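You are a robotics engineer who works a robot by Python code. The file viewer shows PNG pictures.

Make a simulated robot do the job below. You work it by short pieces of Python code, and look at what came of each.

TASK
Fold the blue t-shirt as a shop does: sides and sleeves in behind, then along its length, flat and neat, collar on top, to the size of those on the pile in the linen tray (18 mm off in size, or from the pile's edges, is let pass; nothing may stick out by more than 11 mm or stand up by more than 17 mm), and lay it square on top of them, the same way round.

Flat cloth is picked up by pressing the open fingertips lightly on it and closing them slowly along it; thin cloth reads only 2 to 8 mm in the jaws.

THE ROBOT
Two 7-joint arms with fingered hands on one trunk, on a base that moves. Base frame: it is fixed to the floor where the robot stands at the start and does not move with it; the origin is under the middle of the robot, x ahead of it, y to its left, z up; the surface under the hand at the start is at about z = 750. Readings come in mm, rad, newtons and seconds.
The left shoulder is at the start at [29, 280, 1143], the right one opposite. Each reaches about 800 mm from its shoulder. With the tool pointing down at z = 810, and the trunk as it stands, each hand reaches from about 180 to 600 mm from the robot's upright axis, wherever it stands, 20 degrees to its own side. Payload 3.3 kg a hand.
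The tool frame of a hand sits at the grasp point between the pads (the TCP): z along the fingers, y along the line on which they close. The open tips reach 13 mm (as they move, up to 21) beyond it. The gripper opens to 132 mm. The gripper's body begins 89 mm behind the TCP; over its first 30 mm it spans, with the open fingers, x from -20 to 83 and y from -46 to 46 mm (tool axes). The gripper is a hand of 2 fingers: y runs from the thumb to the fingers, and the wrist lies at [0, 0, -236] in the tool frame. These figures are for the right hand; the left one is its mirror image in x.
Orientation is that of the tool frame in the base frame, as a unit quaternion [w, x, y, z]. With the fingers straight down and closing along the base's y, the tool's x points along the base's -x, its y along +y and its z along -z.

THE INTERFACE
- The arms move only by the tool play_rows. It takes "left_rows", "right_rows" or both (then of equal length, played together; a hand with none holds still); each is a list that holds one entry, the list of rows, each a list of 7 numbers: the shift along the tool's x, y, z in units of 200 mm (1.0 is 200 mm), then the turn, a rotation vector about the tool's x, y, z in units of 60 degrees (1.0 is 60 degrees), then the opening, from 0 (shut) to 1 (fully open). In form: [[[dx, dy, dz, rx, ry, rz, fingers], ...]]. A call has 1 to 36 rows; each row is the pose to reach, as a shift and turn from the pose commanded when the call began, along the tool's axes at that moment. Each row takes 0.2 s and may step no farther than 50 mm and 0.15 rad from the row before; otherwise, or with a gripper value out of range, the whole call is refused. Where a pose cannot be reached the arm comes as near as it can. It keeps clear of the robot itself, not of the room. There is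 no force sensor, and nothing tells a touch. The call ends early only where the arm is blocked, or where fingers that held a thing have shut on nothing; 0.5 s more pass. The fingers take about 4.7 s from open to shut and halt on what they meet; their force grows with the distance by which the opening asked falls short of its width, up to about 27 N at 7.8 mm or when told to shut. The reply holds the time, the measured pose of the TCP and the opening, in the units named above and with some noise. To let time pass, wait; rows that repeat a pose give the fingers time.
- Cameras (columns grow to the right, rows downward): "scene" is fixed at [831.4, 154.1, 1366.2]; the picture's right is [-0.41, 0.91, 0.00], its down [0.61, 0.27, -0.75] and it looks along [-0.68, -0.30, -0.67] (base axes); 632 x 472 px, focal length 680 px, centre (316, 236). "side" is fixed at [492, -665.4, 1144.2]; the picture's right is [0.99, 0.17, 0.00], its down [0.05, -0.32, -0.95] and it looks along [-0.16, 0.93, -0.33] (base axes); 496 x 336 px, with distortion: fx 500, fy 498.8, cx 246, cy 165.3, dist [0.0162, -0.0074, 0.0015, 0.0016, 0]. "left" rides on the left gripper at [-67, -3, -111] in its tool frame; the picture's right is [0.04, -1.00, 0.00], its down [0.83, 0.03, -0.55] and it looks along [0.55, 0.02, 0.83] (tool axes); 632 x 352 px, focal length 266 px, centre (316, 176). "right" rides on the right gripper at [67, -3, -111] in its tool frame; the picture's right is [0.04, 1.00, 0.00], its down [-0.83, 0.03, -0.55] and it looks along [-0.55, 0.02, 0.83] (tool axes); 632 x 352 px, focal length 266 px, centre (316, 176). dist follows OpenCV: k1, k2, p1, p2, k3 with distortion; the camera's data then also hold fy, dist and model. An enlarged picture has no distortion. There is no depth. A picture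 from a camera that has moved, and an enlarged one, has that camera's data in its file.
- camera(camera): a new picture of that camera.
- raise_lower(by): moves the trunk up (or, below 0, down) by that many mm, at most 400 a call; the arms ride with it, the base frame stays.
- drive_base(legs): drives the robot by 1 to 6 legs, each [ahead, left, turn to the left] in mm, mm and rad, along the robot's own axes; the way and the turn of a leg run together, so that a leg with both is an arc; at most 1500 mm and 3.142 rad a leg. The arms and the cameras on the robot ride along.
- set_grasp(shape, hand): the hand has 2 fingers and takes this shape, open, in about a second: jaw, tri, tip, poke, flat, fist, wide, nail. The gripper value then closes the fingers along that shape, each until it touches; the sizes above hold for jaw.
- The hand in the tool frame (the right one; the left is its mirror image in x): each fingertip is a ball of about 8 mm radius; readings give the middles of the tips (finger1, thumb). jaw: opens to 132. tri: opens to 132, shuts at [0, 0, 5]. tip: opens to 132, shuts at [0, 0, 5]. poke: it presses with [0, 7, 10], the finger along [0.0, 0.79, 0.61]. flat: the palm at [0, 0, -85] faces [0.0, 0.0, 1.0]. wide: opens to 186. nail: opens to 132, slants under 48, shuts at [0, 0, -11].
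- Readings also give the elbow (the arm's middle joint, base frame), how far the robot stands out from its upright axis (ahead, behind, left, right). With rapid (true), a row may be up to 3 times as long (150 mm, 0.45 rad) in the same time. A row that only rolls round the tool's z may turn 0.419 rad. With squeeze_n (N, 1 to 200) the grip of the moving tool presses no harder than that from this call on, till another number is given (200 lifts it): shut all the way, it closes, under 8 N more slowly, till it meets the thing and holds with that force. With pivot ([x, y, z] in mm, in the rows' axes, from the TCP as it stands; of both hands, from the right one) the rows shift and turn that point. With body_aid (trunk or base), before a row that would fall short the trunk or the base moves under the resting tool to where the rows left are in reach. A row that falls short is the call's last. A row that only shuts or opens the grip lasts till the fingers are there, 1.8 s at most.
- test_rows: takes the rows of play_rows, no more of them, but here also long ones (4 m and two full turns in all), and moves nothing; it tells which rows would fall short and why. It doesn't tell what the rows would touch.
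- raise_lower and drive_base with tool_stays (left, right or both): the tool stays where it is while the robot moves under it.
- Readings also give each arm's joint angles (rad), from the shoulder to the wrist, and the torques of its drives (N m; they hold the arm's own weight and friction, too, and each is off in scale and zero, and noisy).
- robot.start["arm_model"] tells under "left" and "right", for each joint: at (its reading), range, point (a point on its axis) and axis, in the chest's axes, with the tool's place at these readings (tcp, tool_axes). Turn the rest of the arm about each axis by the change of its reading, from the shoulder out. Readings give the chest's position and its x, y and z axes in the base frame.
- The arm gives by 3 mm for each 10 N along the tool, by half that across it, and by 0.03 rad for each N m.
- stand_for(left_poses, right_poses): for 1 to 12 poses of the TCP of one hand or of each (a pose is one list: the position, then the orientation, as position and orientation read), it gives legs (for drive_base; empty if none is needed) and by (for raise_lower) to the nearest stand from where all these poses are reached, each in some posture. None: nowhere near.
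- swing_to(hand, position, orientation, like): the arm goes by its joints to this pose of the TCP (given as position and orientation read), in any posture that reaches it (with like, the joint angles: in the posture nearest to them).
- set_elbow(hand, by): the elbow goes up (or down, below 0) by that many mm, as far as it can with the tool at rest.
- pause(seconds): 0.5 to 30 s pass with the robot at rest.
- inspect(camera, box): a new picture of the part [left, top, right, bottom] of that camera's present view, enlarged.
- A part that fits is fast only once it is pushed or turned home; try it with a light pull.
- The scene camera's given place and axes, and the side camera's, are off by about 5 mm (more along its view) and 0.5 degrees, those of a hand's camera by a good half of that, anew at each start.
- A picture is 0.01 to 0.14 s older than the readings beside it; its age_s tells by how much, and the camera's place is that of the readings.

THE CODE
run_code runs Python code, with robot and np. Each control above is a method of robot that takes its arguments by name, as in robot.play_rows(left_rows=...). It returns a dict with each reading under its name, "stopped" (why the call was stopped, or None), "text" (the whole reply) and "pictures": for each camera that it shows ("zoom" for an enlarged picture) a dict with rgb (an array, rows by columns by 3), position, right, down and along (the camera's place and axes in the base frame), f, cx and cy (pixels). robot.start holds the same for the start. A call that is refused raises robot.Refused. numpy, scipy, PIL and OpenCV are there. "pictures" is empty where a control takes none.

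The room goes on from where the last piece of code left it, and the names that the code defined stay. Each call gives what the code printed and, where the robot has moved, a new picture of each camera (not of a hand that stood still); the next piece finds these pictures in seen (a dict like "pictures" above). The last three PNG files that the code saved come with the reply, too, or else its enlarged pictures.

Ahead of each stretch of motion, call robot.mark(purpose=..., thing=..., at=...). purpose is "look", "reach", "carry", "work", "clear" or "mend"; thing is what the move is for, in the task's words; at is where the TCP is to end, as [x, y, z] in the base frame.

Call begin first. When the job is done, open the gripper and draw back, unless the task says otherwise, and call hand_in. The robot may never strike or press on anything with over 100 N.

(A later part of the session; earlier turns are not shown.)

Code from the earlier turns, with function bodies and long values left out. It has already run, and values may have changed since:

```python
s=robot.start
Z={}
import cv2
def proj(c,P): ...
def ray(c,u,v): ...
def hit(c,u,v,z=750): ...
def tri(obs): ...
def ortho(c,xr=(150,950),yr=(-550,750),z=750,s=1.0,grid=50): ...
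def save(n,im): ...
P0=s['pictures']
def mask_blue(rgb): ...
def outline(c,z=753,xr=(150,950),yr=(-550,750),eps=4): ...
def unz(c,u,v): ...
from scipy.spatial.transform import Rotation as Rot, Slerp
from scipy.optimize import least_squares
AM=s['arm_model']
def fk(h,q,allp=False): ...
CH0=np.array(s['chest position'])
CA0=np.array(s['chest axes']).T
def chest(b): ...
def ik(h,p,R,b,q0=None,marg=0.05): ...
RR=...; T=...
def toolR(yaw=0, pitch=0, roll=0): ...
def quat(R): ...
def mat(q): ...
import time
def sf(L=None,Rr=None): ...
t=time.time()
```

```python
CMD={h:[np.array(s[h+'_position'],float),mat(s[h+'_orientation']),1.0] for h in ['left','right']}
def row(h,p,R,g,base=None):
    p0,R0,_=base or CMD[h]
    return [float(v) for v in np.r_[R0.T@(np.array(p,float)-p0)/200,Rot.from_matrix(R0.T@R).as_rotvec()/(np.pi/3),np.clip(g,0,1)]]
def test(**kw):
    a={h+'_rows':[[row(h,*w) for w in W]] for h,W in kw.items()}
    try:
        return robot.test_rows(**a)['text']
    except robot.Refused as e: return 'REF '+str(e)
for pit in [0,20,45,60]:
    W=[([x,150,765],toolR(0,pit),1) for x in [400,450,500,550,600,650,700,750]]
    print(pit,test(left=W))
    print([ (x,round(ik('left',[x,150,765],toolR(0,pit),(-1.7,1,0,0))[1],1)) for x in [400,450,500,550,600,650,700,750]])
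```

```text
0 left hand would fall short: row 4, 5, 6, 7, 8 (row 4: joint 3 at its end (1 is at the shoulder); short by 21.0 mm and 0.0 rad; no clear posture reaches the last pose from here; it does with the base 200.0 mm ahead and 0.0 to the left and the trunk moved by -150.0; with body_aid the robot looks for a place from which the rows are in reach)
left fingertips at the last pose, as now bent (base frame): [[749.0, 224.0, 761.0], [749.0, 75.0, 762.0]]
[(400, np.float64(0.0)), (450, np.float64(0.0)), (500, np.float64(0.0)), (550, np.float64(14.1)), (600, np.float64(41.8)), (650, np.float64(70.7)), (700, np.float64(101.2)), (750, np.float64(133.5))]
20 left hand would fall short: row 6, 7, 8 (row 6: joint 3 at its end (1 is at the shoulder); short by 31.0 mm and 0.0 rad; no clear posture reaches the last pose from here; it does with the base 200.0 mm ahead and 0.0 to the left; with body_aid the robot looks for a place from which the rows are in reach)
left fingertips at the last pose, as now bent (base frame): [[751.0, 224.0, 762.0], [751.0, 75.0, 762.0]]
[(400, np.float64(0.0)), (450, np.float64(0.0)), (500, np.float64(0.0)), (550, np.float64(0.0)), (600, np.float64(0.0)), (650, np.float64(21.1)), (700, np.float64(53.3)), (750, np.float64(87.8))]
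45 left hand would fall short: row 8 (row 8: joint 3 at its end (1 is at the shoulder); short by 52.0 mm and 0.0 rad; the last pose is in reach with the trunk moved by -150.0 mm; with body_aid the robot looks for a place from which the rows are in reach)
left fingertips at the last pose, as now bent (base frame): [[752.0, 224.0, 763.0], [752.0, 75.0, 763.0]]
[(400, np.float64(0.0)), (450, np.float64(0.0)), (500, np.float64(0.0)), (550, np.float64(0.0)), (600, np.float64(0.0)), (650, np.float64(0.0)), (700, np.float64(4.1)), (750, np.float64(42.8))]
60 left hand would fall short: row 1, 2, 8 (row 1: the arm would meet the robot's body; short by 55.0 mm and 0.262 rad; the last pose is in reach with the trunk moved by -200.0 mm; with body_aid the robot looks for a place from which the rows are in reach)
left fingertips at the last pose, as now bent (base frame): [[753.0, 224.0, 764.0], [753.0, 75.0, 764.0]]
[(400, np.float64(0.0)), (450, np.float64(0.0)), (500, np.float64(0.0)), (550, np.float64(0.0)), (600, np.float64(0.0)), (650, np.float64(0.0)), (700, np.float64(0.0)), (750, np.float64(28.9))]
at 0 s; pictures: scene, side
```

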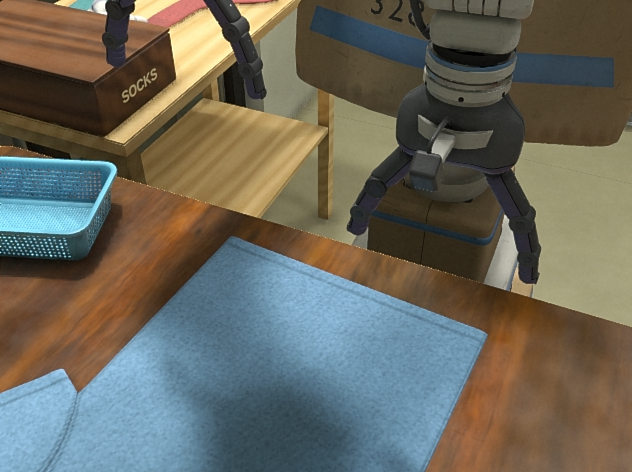

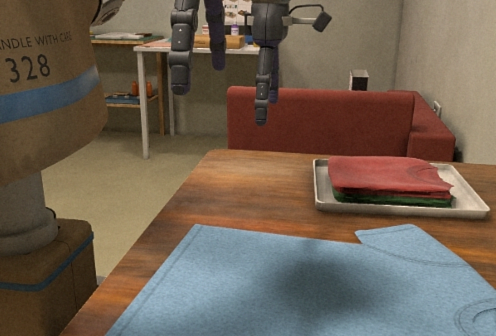

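```python
RZ180=np.diag([-1.,-1,1])
def TR(h,yaw=0,pitch=0,roll=0):
    R=toolR(yaw,pitch,roll);return R@RZ180 if h=='right' else R
def rows_of(h,W):
    out=[];prev=np.zeros(3)
    for p,R,g in W:
        r=row(h,p,R,g);v=np.array(r[3:6])*np.pi/3;n=np.linalg.norm(v)
        if n>1e-6:
            alt=v/n*(n-2*np.pi)
            if np.linalg.norm(alt-prev)<np.linalg.norm(v-prev): v=alt
        prev=v;r[3:6]=[float(a) for a in v/(np.pi/3)];out.append(r)
    return out
def test(**kw):
    a={h+'_rows':[rows_of(h,W)] for h,W in kw.items()}
    try: return robot.test_rows(**a)['text']
    except robot.Refused as e: return 'REF '+str(e)
LAST=s
def report(r):
    for h in ['left','right']:
        p=np.array(r[h+'_position']);R=mat(r[h+'_orientation'])
        print(h,p,'err',np.round(p-CMD[h][0],1),'rot',np.round(Rot.from_matrix(R@CMD[h][1].T).as_rotvec(),3),'w',r[h+'_gripper_width'],r[h+'_fingertips'],'q',r[h+'_joint angles'],'tq',r[h+'_joint torques'],'elb',r[h+'_elbow'])
    print('t',r['time_s'],'stopped',r['stopped'],'base',r['robot x, y, heading'],'chest',r['chest position'],r['chest axes'][0])
def sync(r,hands=('left','right')):
    for h in hands: CMD[h][0]=np.array(r[h+'_position'],float);CMD[h][1]=mat(r[h+'_orientation'])
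def play(quiet=False,opts={},**kw):
    global LAST
    a={h+'_rows':[rows_of(h,W)] for h,W in kw.items()}
    r=robot.play_rows(**a,**opts);LAST=r
    for h,W in kw.items(): CMD[h]=[np.array(W[-1][0],float),W[-1][1],W[-1][2]]
    if not quiet or r['stopped']: report(r)
    if r['stopped'] or 'short' in r['text']: print(r['text'])
    return r
def ease(n,a=0.25):
    t=np.arange(1,n+1)/n
    v=1/(1-a)
    return np.where(t<a,v*t*t/(2*a),np.where(t>1-a,1-v*(1-t)**2/(2*a),v*(t-a/2)))
def path(start,ways,n,a=0.25,smooth=True,gway=None):
    # start, ways: (p,R,g); even steps along a smooth curve through the ways
    from scipy.interpolate import PchipInterpolator
    pts=[start]+list(ways)
    P=np.array([w[0] for w in pts],float);Rs=Rot.from_matrix(np.array([w[1] for w in pts]));G=np.array([w[2] for w in pts],float)
    d=[max(np.linalg.norm(P[i+1]-P[i]),333*(Rs[i].inv()*Rs[i+1]).magnitude(),1e-3) for i in range(len(pts)-1)]
    u=np.r_[0,np.cumsum(d)];u/=u[-1]
    t=np.clip(ease(n,a),0,1)
    pp=PchipInterpolator(u,P)(t) if smooth and len(pts)>2 else np.stack([np.interp(t,u,P[:,i]) for i in range(3)],1)
    RR=Slerp(u,Rs)(t).as_matrix();gg=np.interp(t,u,G)
    if gway is not None: gg=[gway(i) for i in range(n)]
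    return [(pp[i],RR[i],float(gg[i])) for i in range(n)]
def steps(h,W):
    pr=CMD[h];m=[0,0]
    for w in W:
        m[0]=max(m[0],np.linalg.norm(w[0]-pr[0]));m[1]=max(m[1],Rot.from_matrix(pr[1].T@w[1]).magnitude());pr=w
    return np.round(m,3)
def gramp(g0,g1,per=5.4/132,delay=0):
    return lambda i: float(g0+np.sign(g1-g0)*min(abs(g1-g0),per*max(0,i+1-delay)))
A0=np.radians(-4.7);O0=np.array([258,-51.]);U0=np.array([np.cos(A0),np.sin(A0)]);V0=np.array([-U0[1],U0[0]])
gL=O0+18*U0+146*V0;gR=O0+18*U0-146*V0;print(gL,gR)
G0=38/132
WL=path(CMD['left'],[(np.r_[gL,805],TR('left',-4.7),G0)],27,a=0.2,gway=gramp(1,G0))
WR=path(CMD['right'],[(np.r_[gR+[55,5],935],toolR(88),G0),(np.r_[gR,805],TR('right',-4.7),G0)],27,a=0.2,gway=gramp(1,G0))
print(steps('left',WL),steps('right',WR))
print(test(left=WL,right=WR))
c=-10
for xt,pt in [(200,0),(220,10),(240,15),(260,20),(280,30)]:
    seq=[(270,765,0),(270,900,0),(260,1050,pt/2),(xt,1200,pt),(xt,1265,pt),(300,1180,pt),(400,1080,25),(500,960,30),(600,850,35),(690,775,45)]
    L=[WL[-1]]+[(np.array([x,c+130,z]),TR('left',0,p),0) for x,z,p in seq]
    Rr=[WR[13],WR[-1]]+[(np.array([x,c-130,z]),TR('right',0,p),0) for x,z,p in seq]
    print(xt,pt,test(left=[WL[13]]+L,right=Rr))
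```

```text
[287.90249522  93.03416532] [ 263.9764507  -197.98395163]
[9.907e+00 4.000e-03] [14.12   0.142]
every row is in reach
left fingertips at the last pose, as now bent (base frame): [[293.0, 167.0, 801.0], [281.0, 19.0, 801.0]]
right fingertips at the last pose, as now bent (base frame): [[257.0, -271.0, 801.0], [269.0, -124.0, 801.0]]
200 0 left hand would fall short: row 6, 7, 8 (row 6: joint 1, 5 at its end (1 is at the shoulder); short by 8.0 mm and 0.0 rad; another posture of the arm reaches the last pose; with body_aid the robot looks for a place from which the rows are in reach)
right hand would fall short: row 6, 7, 8 (row 6: joint 1, 5 at its end (1 is at the shoulder); short by 12.0 mm and 0.0 rad; another posture of the arm reaches the last pose; with body_aid the robot looks for a place from which the rows are in reach)
left fingertips at the last pose, as now bent (base frame): [[692.0, 194.0, 773.0], [692.0, 45.0, 773.0]]
right fingertips at the last pose, as now bent (base frame): [[692.0, -213.0, 773.0], [692.0, -65.0, 773.0]]
220 10 left hand would fall short: row 6, 7, 8 (row 6: joint 1, 5 at its end (1 is at the shoulder); short by 6.0 mm and 0.0 rad; another posture of the arm reaches the last pose; with body_aid the robot looks for a place from which the rows are in reach)
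right hand would fall short: row 6, 7, 8 (row 6: joint 1, 5 at its end (1 is at the shoulder); short by 10.0 mm and 0.0 rad; another posture of the arm reaches the last pose; with body_aid the robot looks for a place from which the rows are in reach)
left fingertips at the last pose, as now bent (base frame): [[692.0, 194.0, 773.0], [692.0, 45.0, 773.0]]
right fingertips at the last pose, as now bent (base frame): [[692.0, -213.0, 773.0], [692.0, -65.0, 773.0]]
240 15 left hand would fall short: row 7, 8 (row 7: joint 1, 5 at its end (1 is at the shoulder); short by 67.0 mm and 0.0 rad; another posture of the arm reaches the last pose; with body_aid the robot looks for a place from which the rows are in reach)
right hand would fall short: row 6, 7, 8 (row 6: joint 1, 5 at its end (1 is at the shoulder); short by 6.0 mm and 0.0 rad; another posture of the arm reaches the last pose; with body_aid the robot looks for a place from which the rows are in reach)
left fingertips at the last pose, as now bent (base frame): [[692.0, 194.0, 773.0], [692.0, 45.0, 773.0]]
right fingertips at the last pose, as now bent (base frame): [[692.0, -213.0, 773.0], [692.0, -65.0, 773.0]]
260 20 left hand would fall short: row 7, 8 (row 7: joint 1, 5 at its end (1 is at the shoulder); short by 62.0 mm and 0.0 rad; another posture of the arm reaches the last pose; with body_aid the robot looks for a place from which the rows are in reach)
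right hand would fall short: row 7, 8 (row 7: joint 1, 5 at its end (1 is at the shoulder); short by 66.0 mm and 0.0 rad; another posture of the arm reaches the last pose; with body_aid the robot looks for a place from which the rows are in reach)
left fingertips at the last pose, as now bent (base frame): [[692.0, 194.0, 773.0], [692.0, 45.0, 773.0]]
right fingertips at the last pose, as now bent (base frame): [[692.0, -213.0, 773.0], [692.0, -65.0, 773.0]]
280 30 left hand would fall short: row 7, 8 (row 7: joint 1, 5 at its end (1 is at the shoulder); short by 56.0 mm and 0.0 rad; another posture of the arm reaches the last pose; with body_aid the robot looks for a place from which the rows are in reach)
right hand would fall short: row 7, 8 (row 7: joint 1, 5 at its end (1 is at the shoulder); short by 59.0 mm and 0.0 rad; another posture of the arm reaches the last pose; with body_aid the robot looks for a place from which the rows are in reach)
left fingertips at the last pose, as now bent (base frame): [[692.0, 194.0, 773.0], [692.0, 45.0, 773.0]]
right fingertips at the last pose, as now bent (base frame): [[692.0, -213.0, 773.0], [692.0, -65.0, 773.0]]
at 0 s; pictures: scene, side
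```

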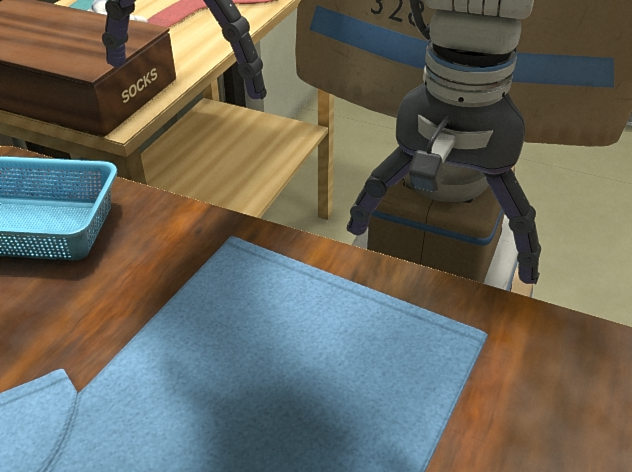

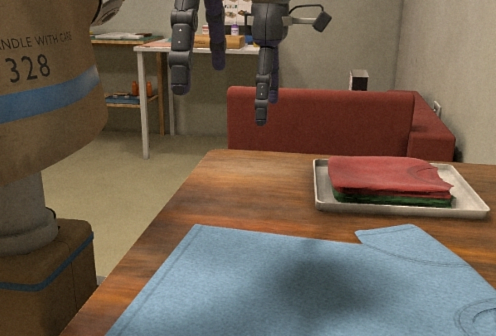

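```python
q0=ik('left',[280,120,800],TR('left'),(0,0,0,0))[0];print(np.round(q0,2))
for dz in [0,100,200,300]:
    print('dz',dz)
    for pit in [0,20,40,60,80]:
        print('  pitch',pit,[(x,int(ik('left',[x,130,1265],TR('left',0,pit),(0,0,0,dz),q0)[1])) for x in [190,220,260,300,340,400]])
```

```text
[ 1.9   0.11 -2.09  2.13 -1.01  0.   -1.2 ]
dz 0
  pitch 0 [(190, 59), (220, 61), (260, 60), (300, 57), (340, 45), (400, 47)]
  pitch 20 [(190, 63), (220, 60), (260, 54), (300, 46), (340, 35), (400, 2)]
  pitch 40 [(190, 71), (220, 65), (260, 55), (300, 42), (340, 27), (400, 0)]
  pitch 60 [(190, 86), (220, 77), (260, 64), (300, 49), (340, 32), (400, 0)]
  pitch 80 [(190, 118), (220, 107), (260, 91), (300, 72), (340, 52), (400, 20)]
dz 100
  pitch 0 [(190, 0), (220, 0), (260, 0), (300, 0), (340, 0), (400, 3)]
  pitch 20 [(190, 0), (220, 0), (260, 0), (300, 0), (340, 0), (400, 0)]
  pitch 40 [(190, 10), (220, 5), (260, 0), (300, 0), (340, 0), (400, 0)]
  pitch 60 [(190, 67), (220, 57), (260, 42), (300, 25), (340, 8), (400, 0)]
  pitch 80 [(190, 128), (220, 117), (260, 100), (300, 80), (340, 58), (400, 22)]
dz 200
  pitch 0 [(190, 0), (220, 0), (260, 0), (300, 0), (340, 0), (400, 0)]
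  pitch 20 [(190, 13), (220, 5), (260, 0), (300, 0), (340, 0), (400, 0)]
  pitch 40 [(190, 41), (220, 38), (260, 29), (300, 16), (340, 1), (400, 0)]
  pitch 60 [(190, 70), (220, 64), (260, 56), (300, 48), (340, 37), (400, 11)]
  pitch 80 [(190, 123), (220, 113), (260, 98), (300, 84), (340, 71), (400, 46)]
dz 300
  pitch 0 [(190, 9), (220, 0), (260, 0), (300, 0), (340, 0), (400, 0)]
  pitch 20 [(190, 43), (220, 33), (260, 16), (300, 0), (340, 0), (400, 0)]
  pitch 40 [(190, 64), (220, 58), (260, 48), (300, 34), (340, 16), (400, 0)]
  pitch 60 [(190, 103), (220, 97), (260, 85), (300, 68), (340, 49), (400, 15)]
  pitch 80 [(190, 154), (220, 147), (260, 137), (300, 121), (340, 103), (400, 73)]
at 0 s; pictures: none, as the robot has not moved
```

```python
robot.mark(purpose='reach',thing='blue t-shirt, hem corners',at=[float(gL[0]),float(gL[1]),805])
r=play(left=WL,right=WR)
```

```text
left [287.   93.8 806.3] err [-0.9  0.8  1.3] rot [-0.006  0.002  0.002] w 38.8 [[-0.1, 27.0, 4.9], [-0.5, -28.5, 4.5]] q [1.89, 0.054, -2.023, 2.054, -1.056, 0.049, -1.271] tq [13.21, 1.29, 5.91, -0.83, -0.08, 0.09, -0.15] elb [313.0, 270.0, 1210.0]
right [ 263.  -197.3  806.4] err [-1.   0.7  1.4] rot [ 0.002  0.006 -0.002] w 38.1 [[-0.4, 27.8, 4.7], [-0.4, -27.2, 5.6]] q [1.981, 0.347, -2.201, 2.363, -0.976, -0.084, -1.178] tq [11.32, 0.66, 3.69, 1.17, -0.26, 0.04, -0.14] elb [298.0, -358.0, 1228.0]
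t 6.5 stopped None base [-1.7, 1.0, -0.004] chest [13.1, -0.5, 1142.3] [0.9989, 0.0, -0.046]
at 7 s; pictures: scene, right, left, side
```

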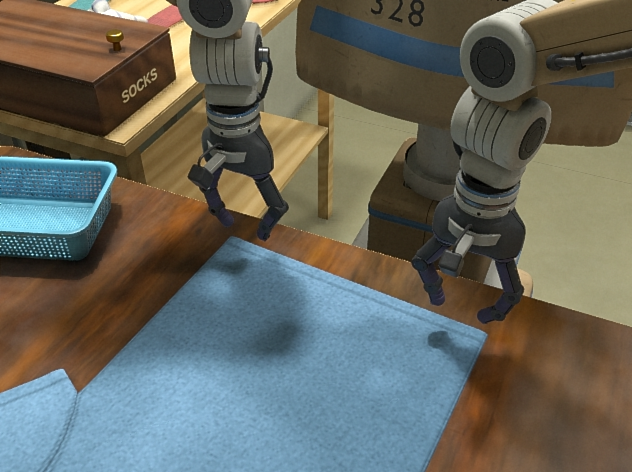

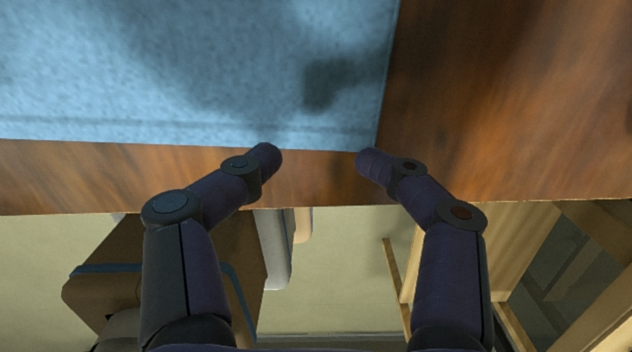

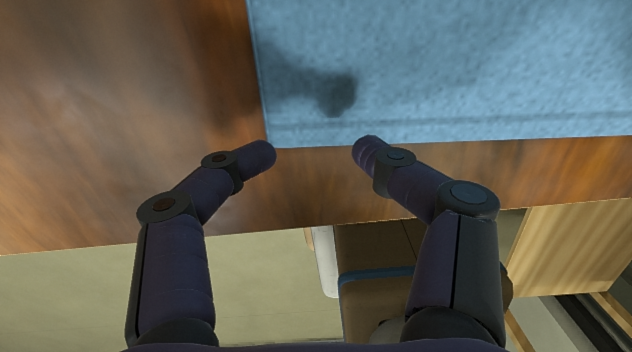

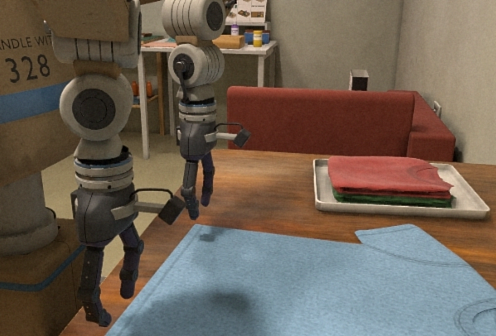

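```python
P1=dict(seen);R1=r
def tips(r,h):
    p=np.array(r[h+'_position']);R=mat(r[h+'_orientation'])
    return [p+R@np.array(t) for t in r[h+'_fingertips']]
def zoom(cam,box): return robot.inspect(camera=cam,box=[int(b) for b in box])['pictures']['zoom']
def overlay(c,pts,rad=8):
    im=c['rgb'].copy()
    for p in pts:
        uv=proj(c,p);d=(p-c['position'])@c['along']
        cv2.circle(im,(int((uv[0]-.5)*16),int((uv[1]-.5)*16)),int(16*rad*c['f']/d),(255,255,0),1,cv2.LINE_AA,4)
    return im
def bright(im,g=0.6): return (255*(im/255.)**g).astype(np.uint8)
Z['l1']=zoom('left',[230,110,410,200]);Z['r1']=zoom('right',[230,110,410,200])
Z['c1l']=zoom('scene',[410,265,515,345]);Z['c1r']=zoom('scene',[195,185,300,265])
Z['s1l']=zoom('side',[160,180,245,237]);Z['s1r']=zoom('side',[70,272,160,333])
save('a.png',np.vstack([bright(overlay(Z['l1'],tips(r,'left'))),bright(overlay(Z['r1'],tips(r,'right')))]))
save('b.png',np.vstack([bright(overlay(Z['c1l'],tips(r,'left'))),bright(overlay(Z['c1r'],tips(r,'right')))]))
save('c.png',np.vstack([bright(overlay(Z['s1l'],tips(r,'left'))),bright(overlay(Z['s1r'],tips(r,'right')))]))
for k,h in [('l1','left'),('r1','right'),('c1l','left'),('c1r','right'),('s1l','left'),('s1r','right')]:
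    print(k,Z[k]['rgb'].shape,Z[k]['f'],[np.round(proj(Z[k],p),1) for p in tips(r,h)])
```

```text
l1 (352, 632, 3) 935.7 [array([117.2, 204.1]), array([505.7, 189.2])]
r1 (352, 632, 3) 935.7 [array([497.3, 207. ]), array([113.4, 190.4])]
c1l (472, 632, 3) 4015.2 [array([466.2, 263.4]), array([187.9, 159. ])]
c1r (472, 632, 3) 4015.2 [array([206.3, 162.6]), array([419.3, 245. ])]
s1l (331, 496, 3) 2896.4 [array([273.7, 112.6]), array([213.2, 184.2])]
s1r (331, 496, 3) 2715.1 [array([206.3, 243.2]), array([329.8, 100.9])]
at 7 s; pictures: a.png, b.png, c.png
```

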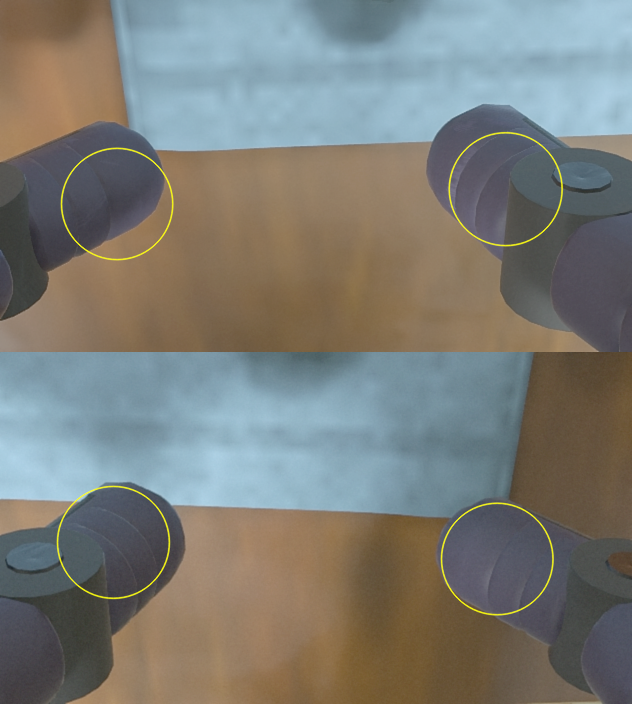

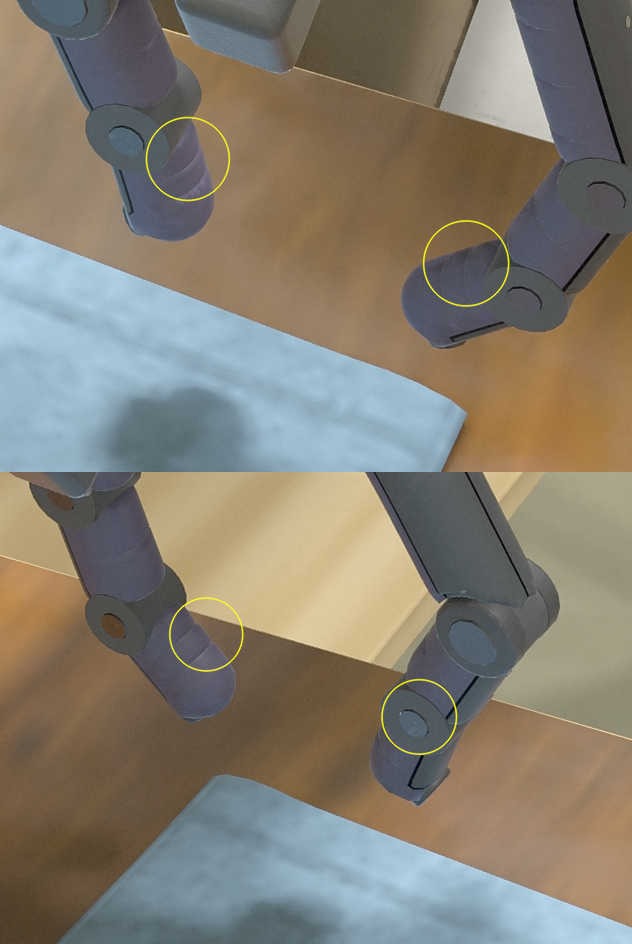

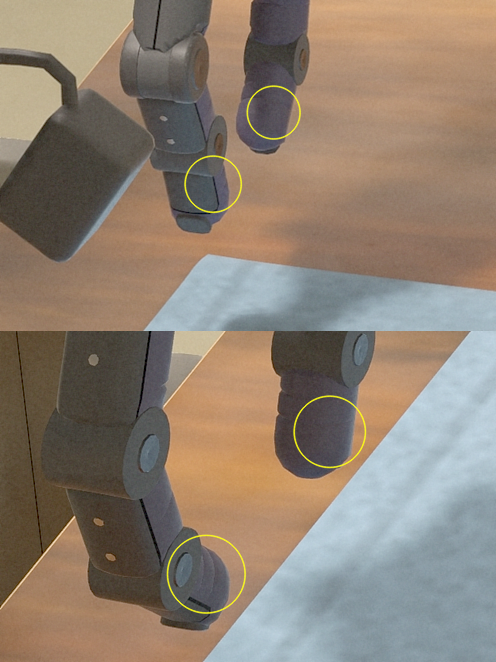

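```python
def hp(im):
    g=cv2.cvtColor(im,cv2.COLOR_RGB2GRAY).astype(np.float32)+5
    return cv2.GaussianBlur(g,(0,0),1.0)/cv2.GaussianBlur(g,(0,0),5)-1
XR=(150,950);YR=(-550,750)
def clothmask(im):
    r_,g_,b_=[im[...,i].astype(float) for i in range(3)]
    m=((b_>r_*1.15)&(g_>r_*1.12)&(g_>50)).astype(np.uint8)
    return cv2.erode(m,np.ones((5,5)))
def match(ca,cb,z=755,w=20,sr=18,thr=0.55):
    A=ortho(ca,XR,YR,z,1,0);B=ortho(cb,XR,YR,z,1,0)
    ma=clothmask(A);mb=clothmask(B);a=hp(A);b=hp(B);out=[]
    for i in range(50,750,30):
        for j in range(50,1250,30):
            if ma[i-w:i+w,j-w:j+w].min()==0 or mb[i-w-4:i+w+4,j-w-4:j+w+4].min()==0: continue
            res=cv2.matchTemplate(b[i-w-sr:i+w+sr,j-w-sr:j+w+sr],a[i-w:i+w,j-w:j+w],cv2.TM_CCOEFF_NORMED)
            _,mx,_,(u,v)=cv2.minMaxLoc(res)
            if mx<thr or u in(0,2*sr) or v in (0,2*sr): continue
            du=0.5*(res[v,u-1]-res[v,u+1])/(res[v,u-1]-2*mx+res[v,u+1]);dv=0.5*(res[v-1,u]-res[v+1,u])/(res[v-1,u]-2*mx+res[v+1,u])
            pa=np.array([XR[1]-i,YR[1]-j,z],float);pb=pa-[v+dv-sr,u+du-sr,0]
            out.append((proj(ca,pa),proj(cb,pb),mx,pb-pa))
    return out
pics={'scene0':('scene',P0['scene'],s),'side0':('side',P0['side'],s),'left0':('left',P0['left'],s),'right0':('right',P0['right'],s),'left1':('left',P1['left'],R1),'right1':('right',P1['right'],R1)}
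import itertools
M=[]
for a,b in itertools.combinations(pics,2):
    m=match(pics[a][1],pics[b][1],thr=0.5)
    if m:
        d=np.array([x[3] for x in m]);med=np.median(d,0);m=[x for x in m if np.linalg.norm(x[3]-med)<5]
        print(a,b,len(m),np.round(med,1))
        M+=[(pics[a],x[0],pics[b],x[1]) for x in m]
CAMS=['scene','side','left','right']
def fixc(name,c,cal):
    v=cal[name];B=np.array([c['right'],c['down'],c['along']]).T
    U,_,Vt=np.linalg.svd(B);B=U@Vt
    B2=B@Rot.from_rotvec(v[3:6]).as_matrix();d=dict(c)
    d['position']=c['position']+B@v[:3];d['right'],d['down'],d['along']=B2.T;return d
TO=[('left',Z['l1'],tips(R1,'left'),[(108,177),(484,161)]),('right',Z['r1'],tips(R1,'right'),[(495,202),(127,187)]),
    ('scene',Z['c1l'],tips(R1,'left'),[(445,303),(171,198)]),('scene',Z['c1r'],tips(R1,'right'),[(198,210),(409,291)]),
    ('side',Z['s1l'],tips(R1,'left'),[(264,124),(199,199)]),('side',Z['s1r'],tips(R1,'right'),[(191,258),(314,109)])]
PT=[[('right',Z['r_pcol'],139,287),('side',Z['s_p2'],320,184)],[('right',Z['r_pcol'],432,276),('side',Z['s_p2'],241,93)],[('right',Z['r_pcol'],17,243),('side',Z['s_p2'],302,243)]]
def unpack(x): return {n:x[6*i:6*i+6]*np.r_[1,1,1,.002,.002,.002] for i,n in enumerate(CAMS)}
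def res(x):
    cal=unpack(x);zc=x[24];o=[];cache={}
    def F(n,c):
        if id(c) not in cache: cache[id(c)]=fixc(n,c,cal)
        return cache[id(c)]
    for a,ua,b,ub in M:
        o+=list((hit(F(a[0],a[1]),*ua,zc)-hit(F(b[0],b[1]),*ub,zc))[:2]/2.0)
    for n,c,T,uv in TO:
        cc=F(n,c)
        for p,u in zip(T,uv): o+=list((proj(cc,p)-u)*((p-cc['position'])@cc['along'])/cc['f']/0.7)
    for ob in PT:
        P,_=tri([(F(n,c),u,v) for n,c,u,v in ob])
        for n,c,u,v in ob: o+=list(np.cross(P-F(n,c)['position'],ray(F(n,c),u,v))/1.0)
    for n in CAMS:
        k=1 if n in('scene','side') else .55
        o+=list(cal[n]/(k*np.r_[4,4,7,.007,.007,.007]))
    return np.array(o)
rr=least_squares(res,np.r_[np.zeros(24),755],loss='soft_l1')
CAL=unpack(rr.x);print({k:np.round(v,4) for k,v in CAL.items()},'cloth z',rr.x[24],'sd',np.sqrt(np.linalg.inv(rr.jac.T@rr.jac)[24,24]),np.std(rr.fun))
def C(n,c=None): return fixc(n,c if c is not None else seen[n],CAL)
for k in ['left1','right1','left0','scene0']:
    print(k,outline(C(pics[k][0],pics[k][1]),z=rr.x[24]-1,eps=2))
```

```text
scene0 side0 51 [-13.2 -11.1   0. ]
scene0 left0 44 [-8.6  2.6  0. ]
scene0 right0 67 [-8.6 -1.1  0. ]
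scene0 left1 3 [-8.9  4.   0. ]
scene0 right1 3 [-13.7  -8.6   0. ]
side0 left0 34 [ 4.9 13.5  0. ]
side0 right0 77 [ 4.6 11.3  0. ]
side0 left1 3 [ 4.7 14.1  0. ]
side0 right1 3 [0.6 1.7 0. ]
left0 right0 40 [ 0.1 -3.5  0. ]
left0 left1 4 [-0.4  1.3  0. ]
{'scene': array([ 2.2140e+00, -2.2533e+00, -4.9946e+00,  8.2000e-03,  8.0000e-04,
        2.8000e-03]), 'side': array([ 3.2046e+00, -3.5803e+00, -7.3150e-01,  9.0000e-04, -1.0000e-04,
       -6.6000e-03]), 'left': array([ 1.8803e+00,  4.2420e+00, -3.8403e+00,  1.7000e-03,  2.2000e-03,
       -1.4000e-03]), 'right': array([-6.2720e-01,  8.8500e-01, -7.7931e+00, -1.0000e-04, -4.5000e-03,
       -3.9000e-03])} cloth z 754.324976266837 sd 0.4610312753124397 0.21740933101427856
left1 [(356, 120), (273, 127), (269, 122), (265, 67), (270, 61), (270, 55), (262, 45), (249, -124), (332, -83)]
right1 [(265, 27), (261, 27), (247, -148), (250, -161), (245, -174), (241, -226), (246, -236), (294, -239), (297, -235), (299, -239), (331, -242), (340, -28)]
left0 [(468, 111), (271, 126), (267, 108), (251, -114), (271, -104), (288, -103), (299, -111), (302, -131), (292, -150), (277, -163), (262, -193), (257, -197), (244, -199), (241, -234), (454, -252)]
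scene0 [(569, -337), (639, -269), (470, 111), (272, 127), (267, 116), (241, -205), (241, -234), (530, -259), (533, -263), (515, -299)]
at 7 s; pictures: none, as the robot has not moved
```

```python
O0=np.array([254.5,-53.5])
gL=O0+17*U0+148*V0;gR=O0+17*U0-148*V0;print(gL,gR)
def down(h,g,zs,xyf=None):
    p0,R,gg=CMD[h];n=len(zs);xyf=xyf or [min(1,(i+1)/3) for i in range(n)]
    return [(np.r_[p0[:2]+(np.array(g)-p0[:2])*f,z],R,gg) for z,f in zip(zs,xyf)]
zs=[796,782,772,767,764.5]
robot.mark(purpose='reach',thing='blue t-shirt, hem corners',at=[float(gL[0]),float(gL[1]),764.5])
r=play(left=down('left',gL,zs),right=down('right',gR,zs))
```

```text
[283.56973485  92.6093786 ] [ 259.3159363 -202.3952879]
left [282.3  93.3 765.9] err [-1.3  0.7  1.4] rot [-0.    -0.004  0.002] w 38.8 [[-0.1, 27.0, 4.9], [-0.5, -28.5, 4.5]] q [1.784, 0.014, -2.091, 2.002, -1.031, -0.056, -1.293] tq [12.9, 0.92, 5.64, 0.48, -0.06, 0.06, -0.14] elb [319.0, 260.0, 1178.0]
right [ 257.9 -201.7  766.1] err [-1.4  0.7  1.6] rot [ 0.002  0.006 -0.002] w 38.4 [[-0.4, 27.8, 4.7], [-0.4, -27.2, 5.6]] q [1.817, 0.36, -2.213, 2.307, -1.009, -0.216, -1.236] tq [11.35, 0.09, 3.77, 1.75, -0.1, -0.01, -0.07] elb [307.0, -361.0, 1183.0]
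t 7.8 stopped None base [-1.7, 1.0, -0.004] chest [13.2, -0.7, 1142.3] [0.9989, 0.0, -0.0461]
at 8 s; pictures: scene, right, left, side
```

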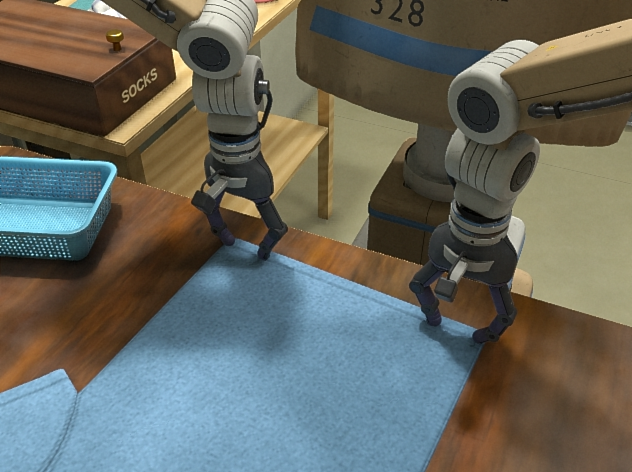

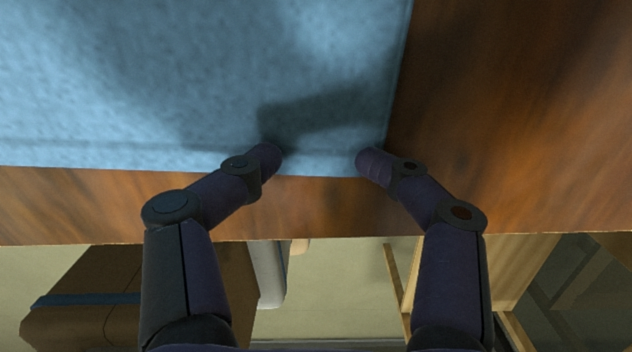

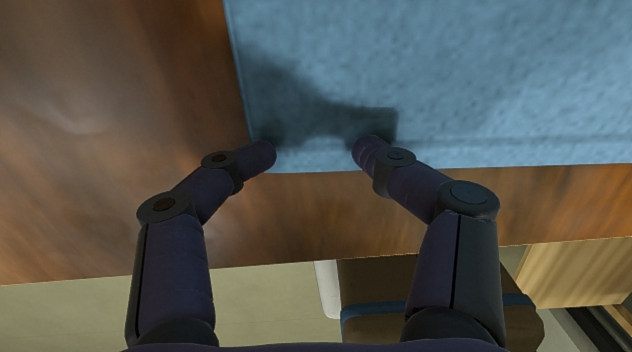

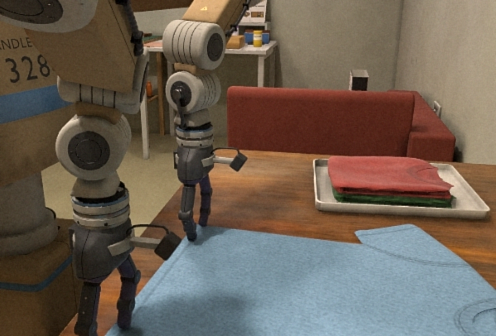

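```python
r=play(left=down('left',gL,[762]),right=down('right',gR,[762]))
zoom('side',[160,195,245,252]);zoom('scene',[405,285,510,364]);zoom('left',[220,100,420,211])
```

```text
left [282.7  92.5 765.1] err [-0.9 -0.1  3.1] rot [-0.004 -0.004  0.002] w 38.8 [[-0.1, 27.0, 4.9], [0.2, -27.2, 4.3]] q [1.78, 0.016, -2.093, 1.995, -1.028, -0.058, -1.299] tq [11.83, 1.47, 4.21, -0.02, -0.37, -0.21, -0.2] elb [319.0, 260.0, 1177.0]
right [ 257.9 -201.7  765.5] err [-1.4  0.7  3.5] rot [ 0.002  0.004 -0.002] w 38.8 [[-0.4, 27.8, 4.7], [-0.4, -27.2, 5.6]] q [1.813, 0.36, -2.213, 2.306, -1.009, -0.22, -1.237] tq [8.86, 0.54, 2.92, 1.41, 0.07, 0.08, -0.16] elb [307.0, -362.0, 1182.0]
t 8.3 stopped None base [-1.7, 1.0, -0.004] chest [12.6, -0.7, 1142.5] [0.999, 0.0, -0.0455]
at 8 s; pictures: scene, side, 159_zoom.png, 160_zoom.png, 161_zoom.png
```

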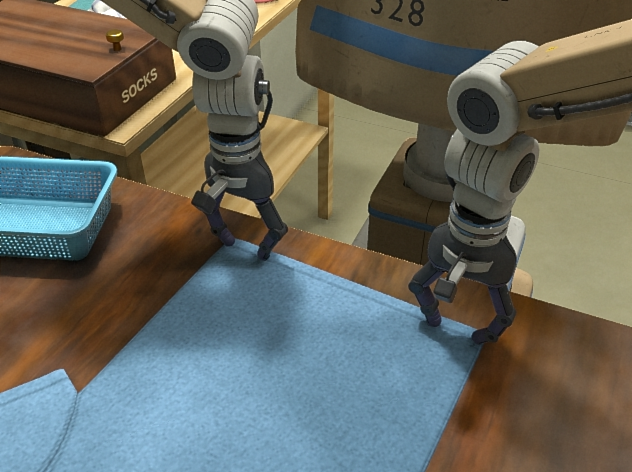

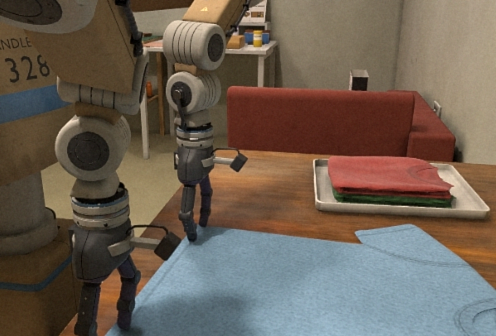

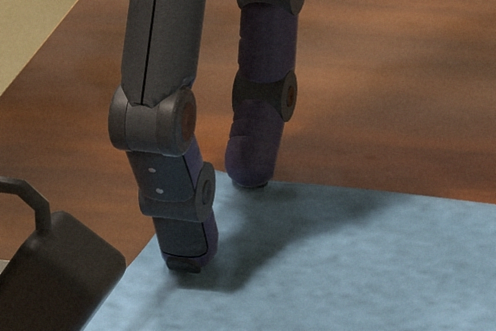

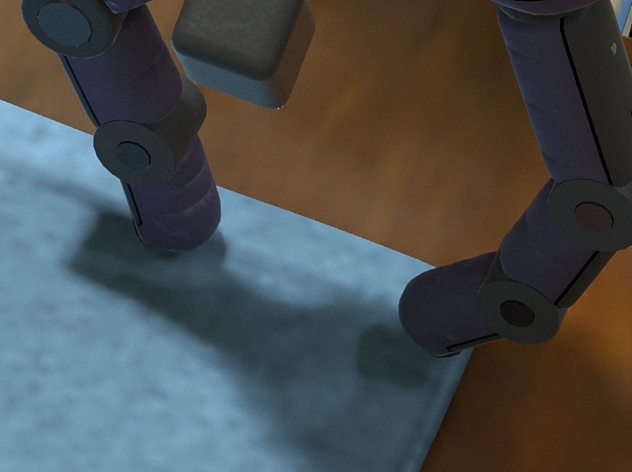

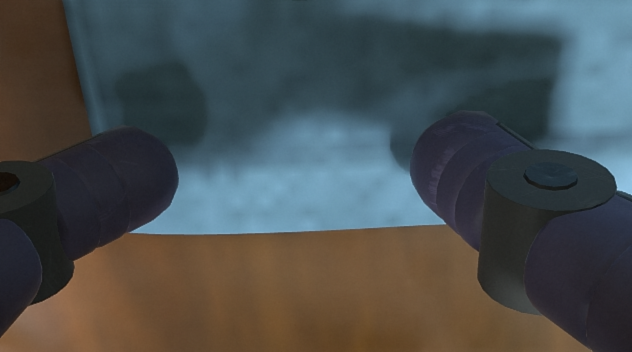

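```python
def pinch(h,shift,dz=0.5,hold=2,per=4.2):
    p0,R,g=CMD[h];n=int(round(g*132/per));W=[]
    for i in range(n):
        f=(i+1)/n;fs=min(1,f*g*132/(g*132-4))
        W.append((p0+np.r_[np.array(shift)*fs,dz*min(1,(i+1)/2)],R,g*(1-f)))
    return W+[W[-1]]*hold
robot.mark(purpose='reach',thing='blue t-shirt, hem corners',at=[float(v) for v in np.r_[gL-15*V0,762.5]])
r=play(left=pinch('left',-15*V0),right=pinch('right',15*V0))
zoom('scene',[385,265,525,370]);zoom('left',[190,90,450,235]);zoom('right',[190,90,450,235])
```

```text
left [281.5  78.  764.3] err [-0.8  0.3  1.8] rot [-0.    -0.004  0.004] w 10.9 [[0.9, 7.2, 1.6], [0.1, -9.5, 2.3]] q [1.773, -0.033, -2.079, 1.957, -1.038, -0.042, -1.283] tq [12.8, 0.55, 5.66, 0.3, -0.04, 0.05, -0.17] elb [318.0, 246.0, 1175.0]
right [ 259.3 -186.9  764.4] err [-1.2  0.5  1.9] rot [ 0.002  0.006 -0.002] w 9.9 [[-0.8, 6.7, 1.5], [0.4, -8.7, 2.9]] q [1.803, 0.307, -2.19, 2.278, -1.014, -0.204, -1.204] tq [10.36, 0.25, 3.71, 1.41, 0.01, -0.06, -0.1] elb [311.0, -346.0, 1180.0]
t 10.8 stopped None base [-1.7, 1.0, -0.004] chest [13.1, -0.7, 1142.2] [0.9989, 0.0, -0.0459]
at 11 s; pictures: scene, right, left, side, 164_zoom.png, 165_zoom.png, 166_zoom.png
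```

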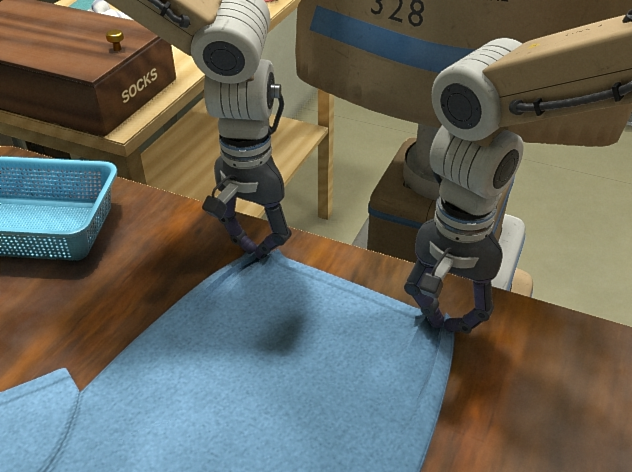

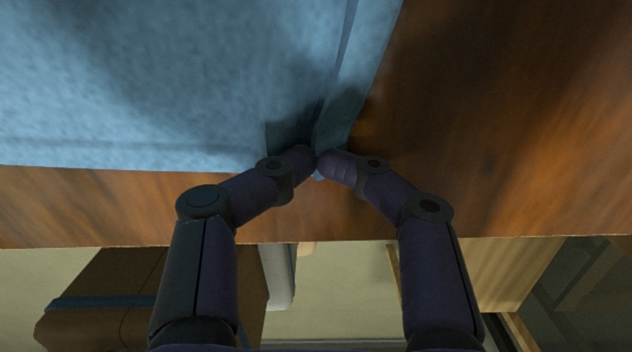

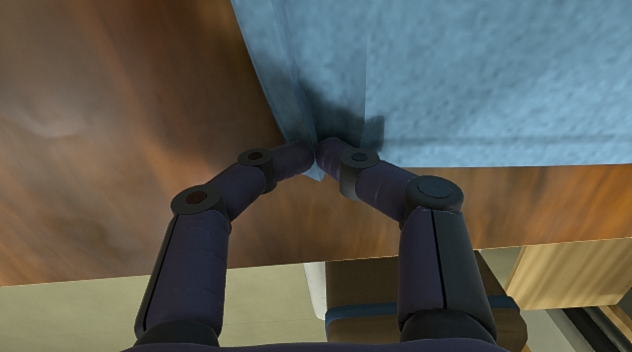

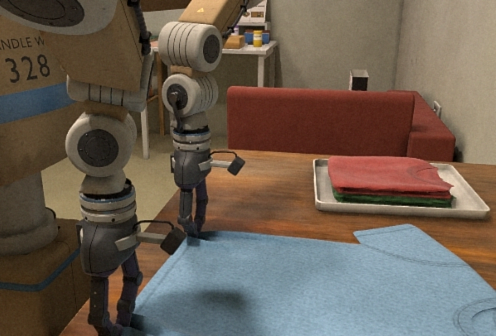

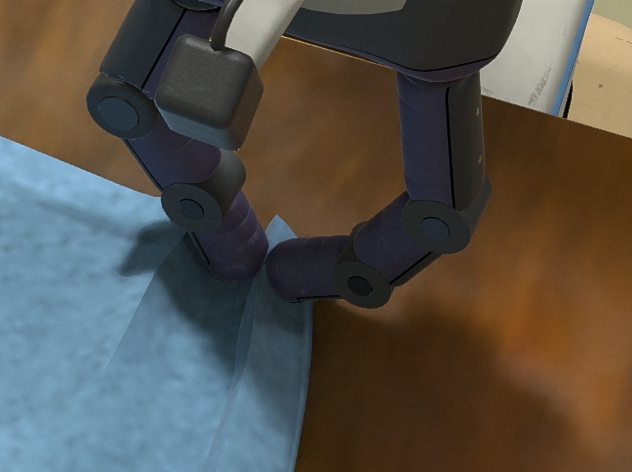

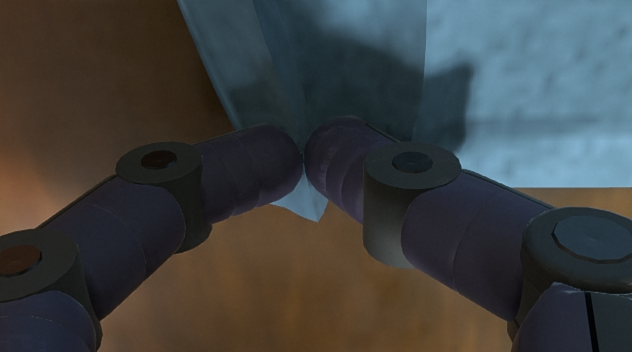

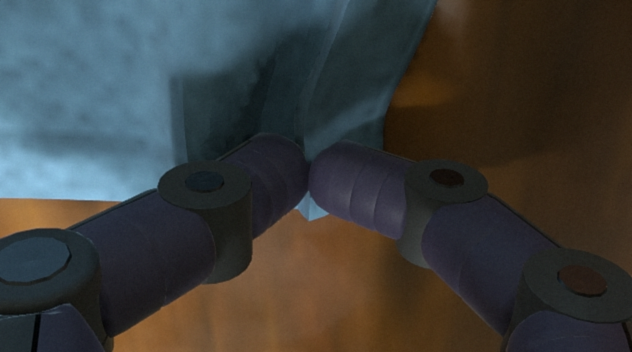

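```python
robot.mark(purpose='work',thing='blue t-shirt, turn it over by the hem',at=[270,90,850])
pL,pR=CMD['left'][0].copy(),CMD['right'][0].copy()
WL=path(CMD['left'],[(pL+[0,0,80],CMD['left'][1],0)],6,a=0.3)
WR=path(CMD['right'],[(pR+[0,0,80],CMD['right'][1],0)],6,a=0.3)
r=play(left=WL,right=WR)
zoom('side',[60,150,260,336]);zoom('left',[190,90,450,235])
```

```text
left [281.9  78.1 843.6] err [-0.4  0.4  1.1] rot [-0.    -0.004  0.002] w 10.9 [[0.9, 7.2, 1.6], [0.1, -9.5, 2.3]] q [1.988, 0.023, -1.934, 2.073, -1.089, 0.159, -1.199] tq [13.38, 2.22, 5.93, -1.06, -0.23, 0.1, -0.15] elb [304.0, 260.0, 1238.0]
right [ 259.6 -186.9  843.7] err [-0.9  0.5  1.2] rot [ 0.002  0.004 -0.004] w 9.5 [[-0.8, 6.7, 1.5], [0.4, -8.7, 2.9]] q [2.044, 0.368, -2.044, 2.416, -1.072, 0.049, -1.093] tq [10.28, -0.09, 3.88, 0.08, -0.16, 0.01, -0.16] elb [290.0, -361.0, 1246.0]
t 12.4 stopped None base [-1.7, 1.0, -0.004] chest [13.3, -0.7, 1140.4] [0.9989, 0.0, -0.0467]
at 13 s; pictures: scene, right, left, side, 169_zoom.png, 170_zoom.png
```

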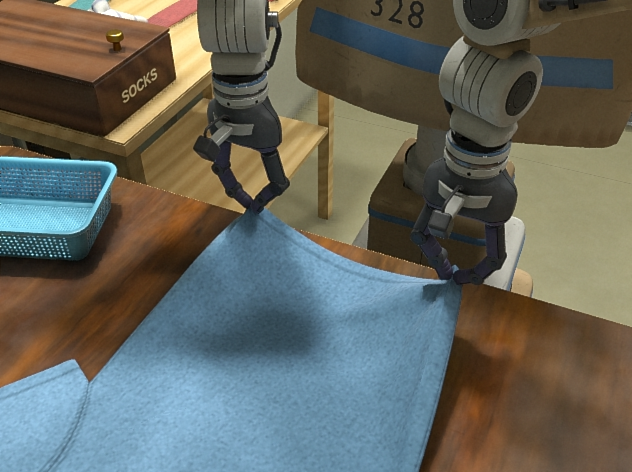

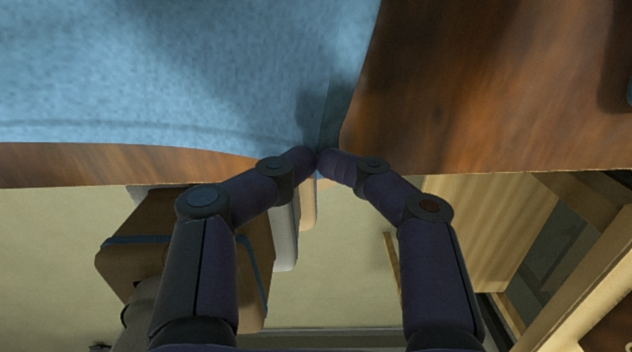

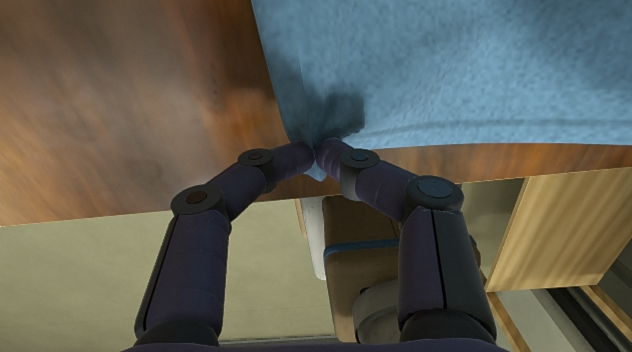

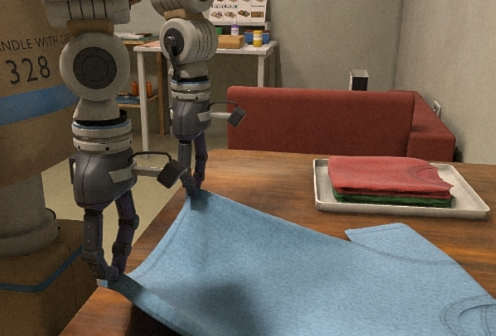

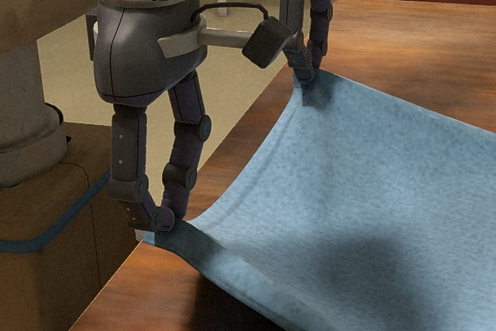

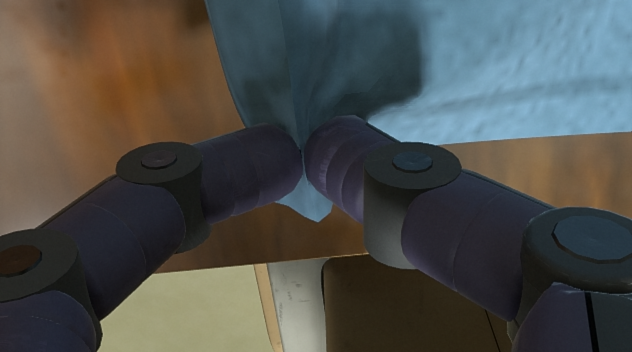

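```python
c=-10;HW=145
def both(seq,n,a=0.25,g=0):
    return {h:path(CMD[h],[(np.array([x,cc+sg*hw,z],float),TR(h,yw,p),g) for x,cc,hw,z,yw,p in seq],n,a) for h,sg in [('left',1),('right',-1)]}
W=both([(265,-35,142,930,-2,0),(245,-12,HW,1030,0,0),(228,c,HW,1115,0,0)],16)
print(steps('left',W['left']),test(**W))
robot.mark(purpose='work',thing='blue t-shirt, turn it over by the hem',at=[228,c+HW,1255])
r=play(**W)
if not r['stopped']:
    r=robot.raise_lower(by=140);print(r['text'])
```

```text
[2.4143e+01 1.2000e-02] every row is in reach
left fingertips at the last pose, as now bent (base frame): [[227.0, 143.0, 1114.0], [227.0, 127.0, 1113.0]]
right fingertips at the last pose, as now bent (base frame): [[226.0, -162.0, 1114.0], [226.0, -146.0, 1113.0]]
left [ 226.9  136.4 1116.4] err [-1.1  1.4  1.4] rot [-0.002  0.     0.   ] w 10.9 [[0.9, 7.2, 1.6], [0.1, -9.5, 2.3]] q [2.716, 0.356, -1.618, 2.075, -1.257, 1.058, -1.265] tq [7.96, 0.94, 3.93, -4.36, -0.22, 0.02, -0.13] elb [158.0, 355.0, 1394.0]
right [ 226.2 -154.1 1116.5] err [-1.8  0.9  1.5] rot [ 0.004  0.004 -0.002] w 9.5 [[-0.8, 6.7, 1.5], [0.4, -8.7, 2.9]] q [2.763, 0.412, -1.677, 2.115, -1.22, 1.077, -1.286] tq [6.54, 0.33, 2.97, -3.04, -0.21, -0.02, -0.06] elb [146.0, -371.0, 1395.0]
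t 16.3 stopped None base [-1.7, 1.0, -0.004] chest [11.6, -0.2, 1142.0] [0.999, 0.0, -0.0447]
time_s: 18.6
left_position: [227.6, 136.0, 1255.9]
left_orientation: [-0.001, 0.0, 1.0, 0.0]
left_gripper_width: 10.9
left_shape: jaw
left_fingertips: [[0.9, 7.2, 1.6], [0.1, -9.5, 2.3]]
left_joint angles: [2.552, 0.337, -1.475, 2.037, -1.457, 1.002, -1.33]
left_joint torques: [8.99, 1.7, 4.61, -4.27, -0.2, 0.05, -0.15]
left_elbow: [180.0, 350.0, 1520.0]
right_position: [227.4, -154.7, 1256.2]
right_orientation: [0.001, 1.0, -0.001, 0.0]
right_gripper_width: 9.5
right_shape: jaw
right_fingertips: [[-0.8, 6.7, 1.5], [0.4, -8.7, 2.9]]
right_joint angles: [2.573, 0.393, -1.497, 2.077, -1.461, 1.016, -1.36]
right_joint torques: [7.62, 1.06, 3.27, -2.96, -0.3, 0.05, -0.15]
right_elbow: [173.0, -366.0, 1519.0]
trunk travel left (down, up): [-564.0, 197.0]
robot x, y, heading: [-1.7, 1.0, -0.004]
stands out: [320.0, 280.0, 400.0, 420.0]
chest position: [5.2, -0.2, 1282.7]
chest axes: [[0.9999, 0.0, -0.0112], [0.0, 1.0, 0.0001], [0.0112, -0.0001, 0.9999]]
at 19 s; pictures: scene, right, left, side
```

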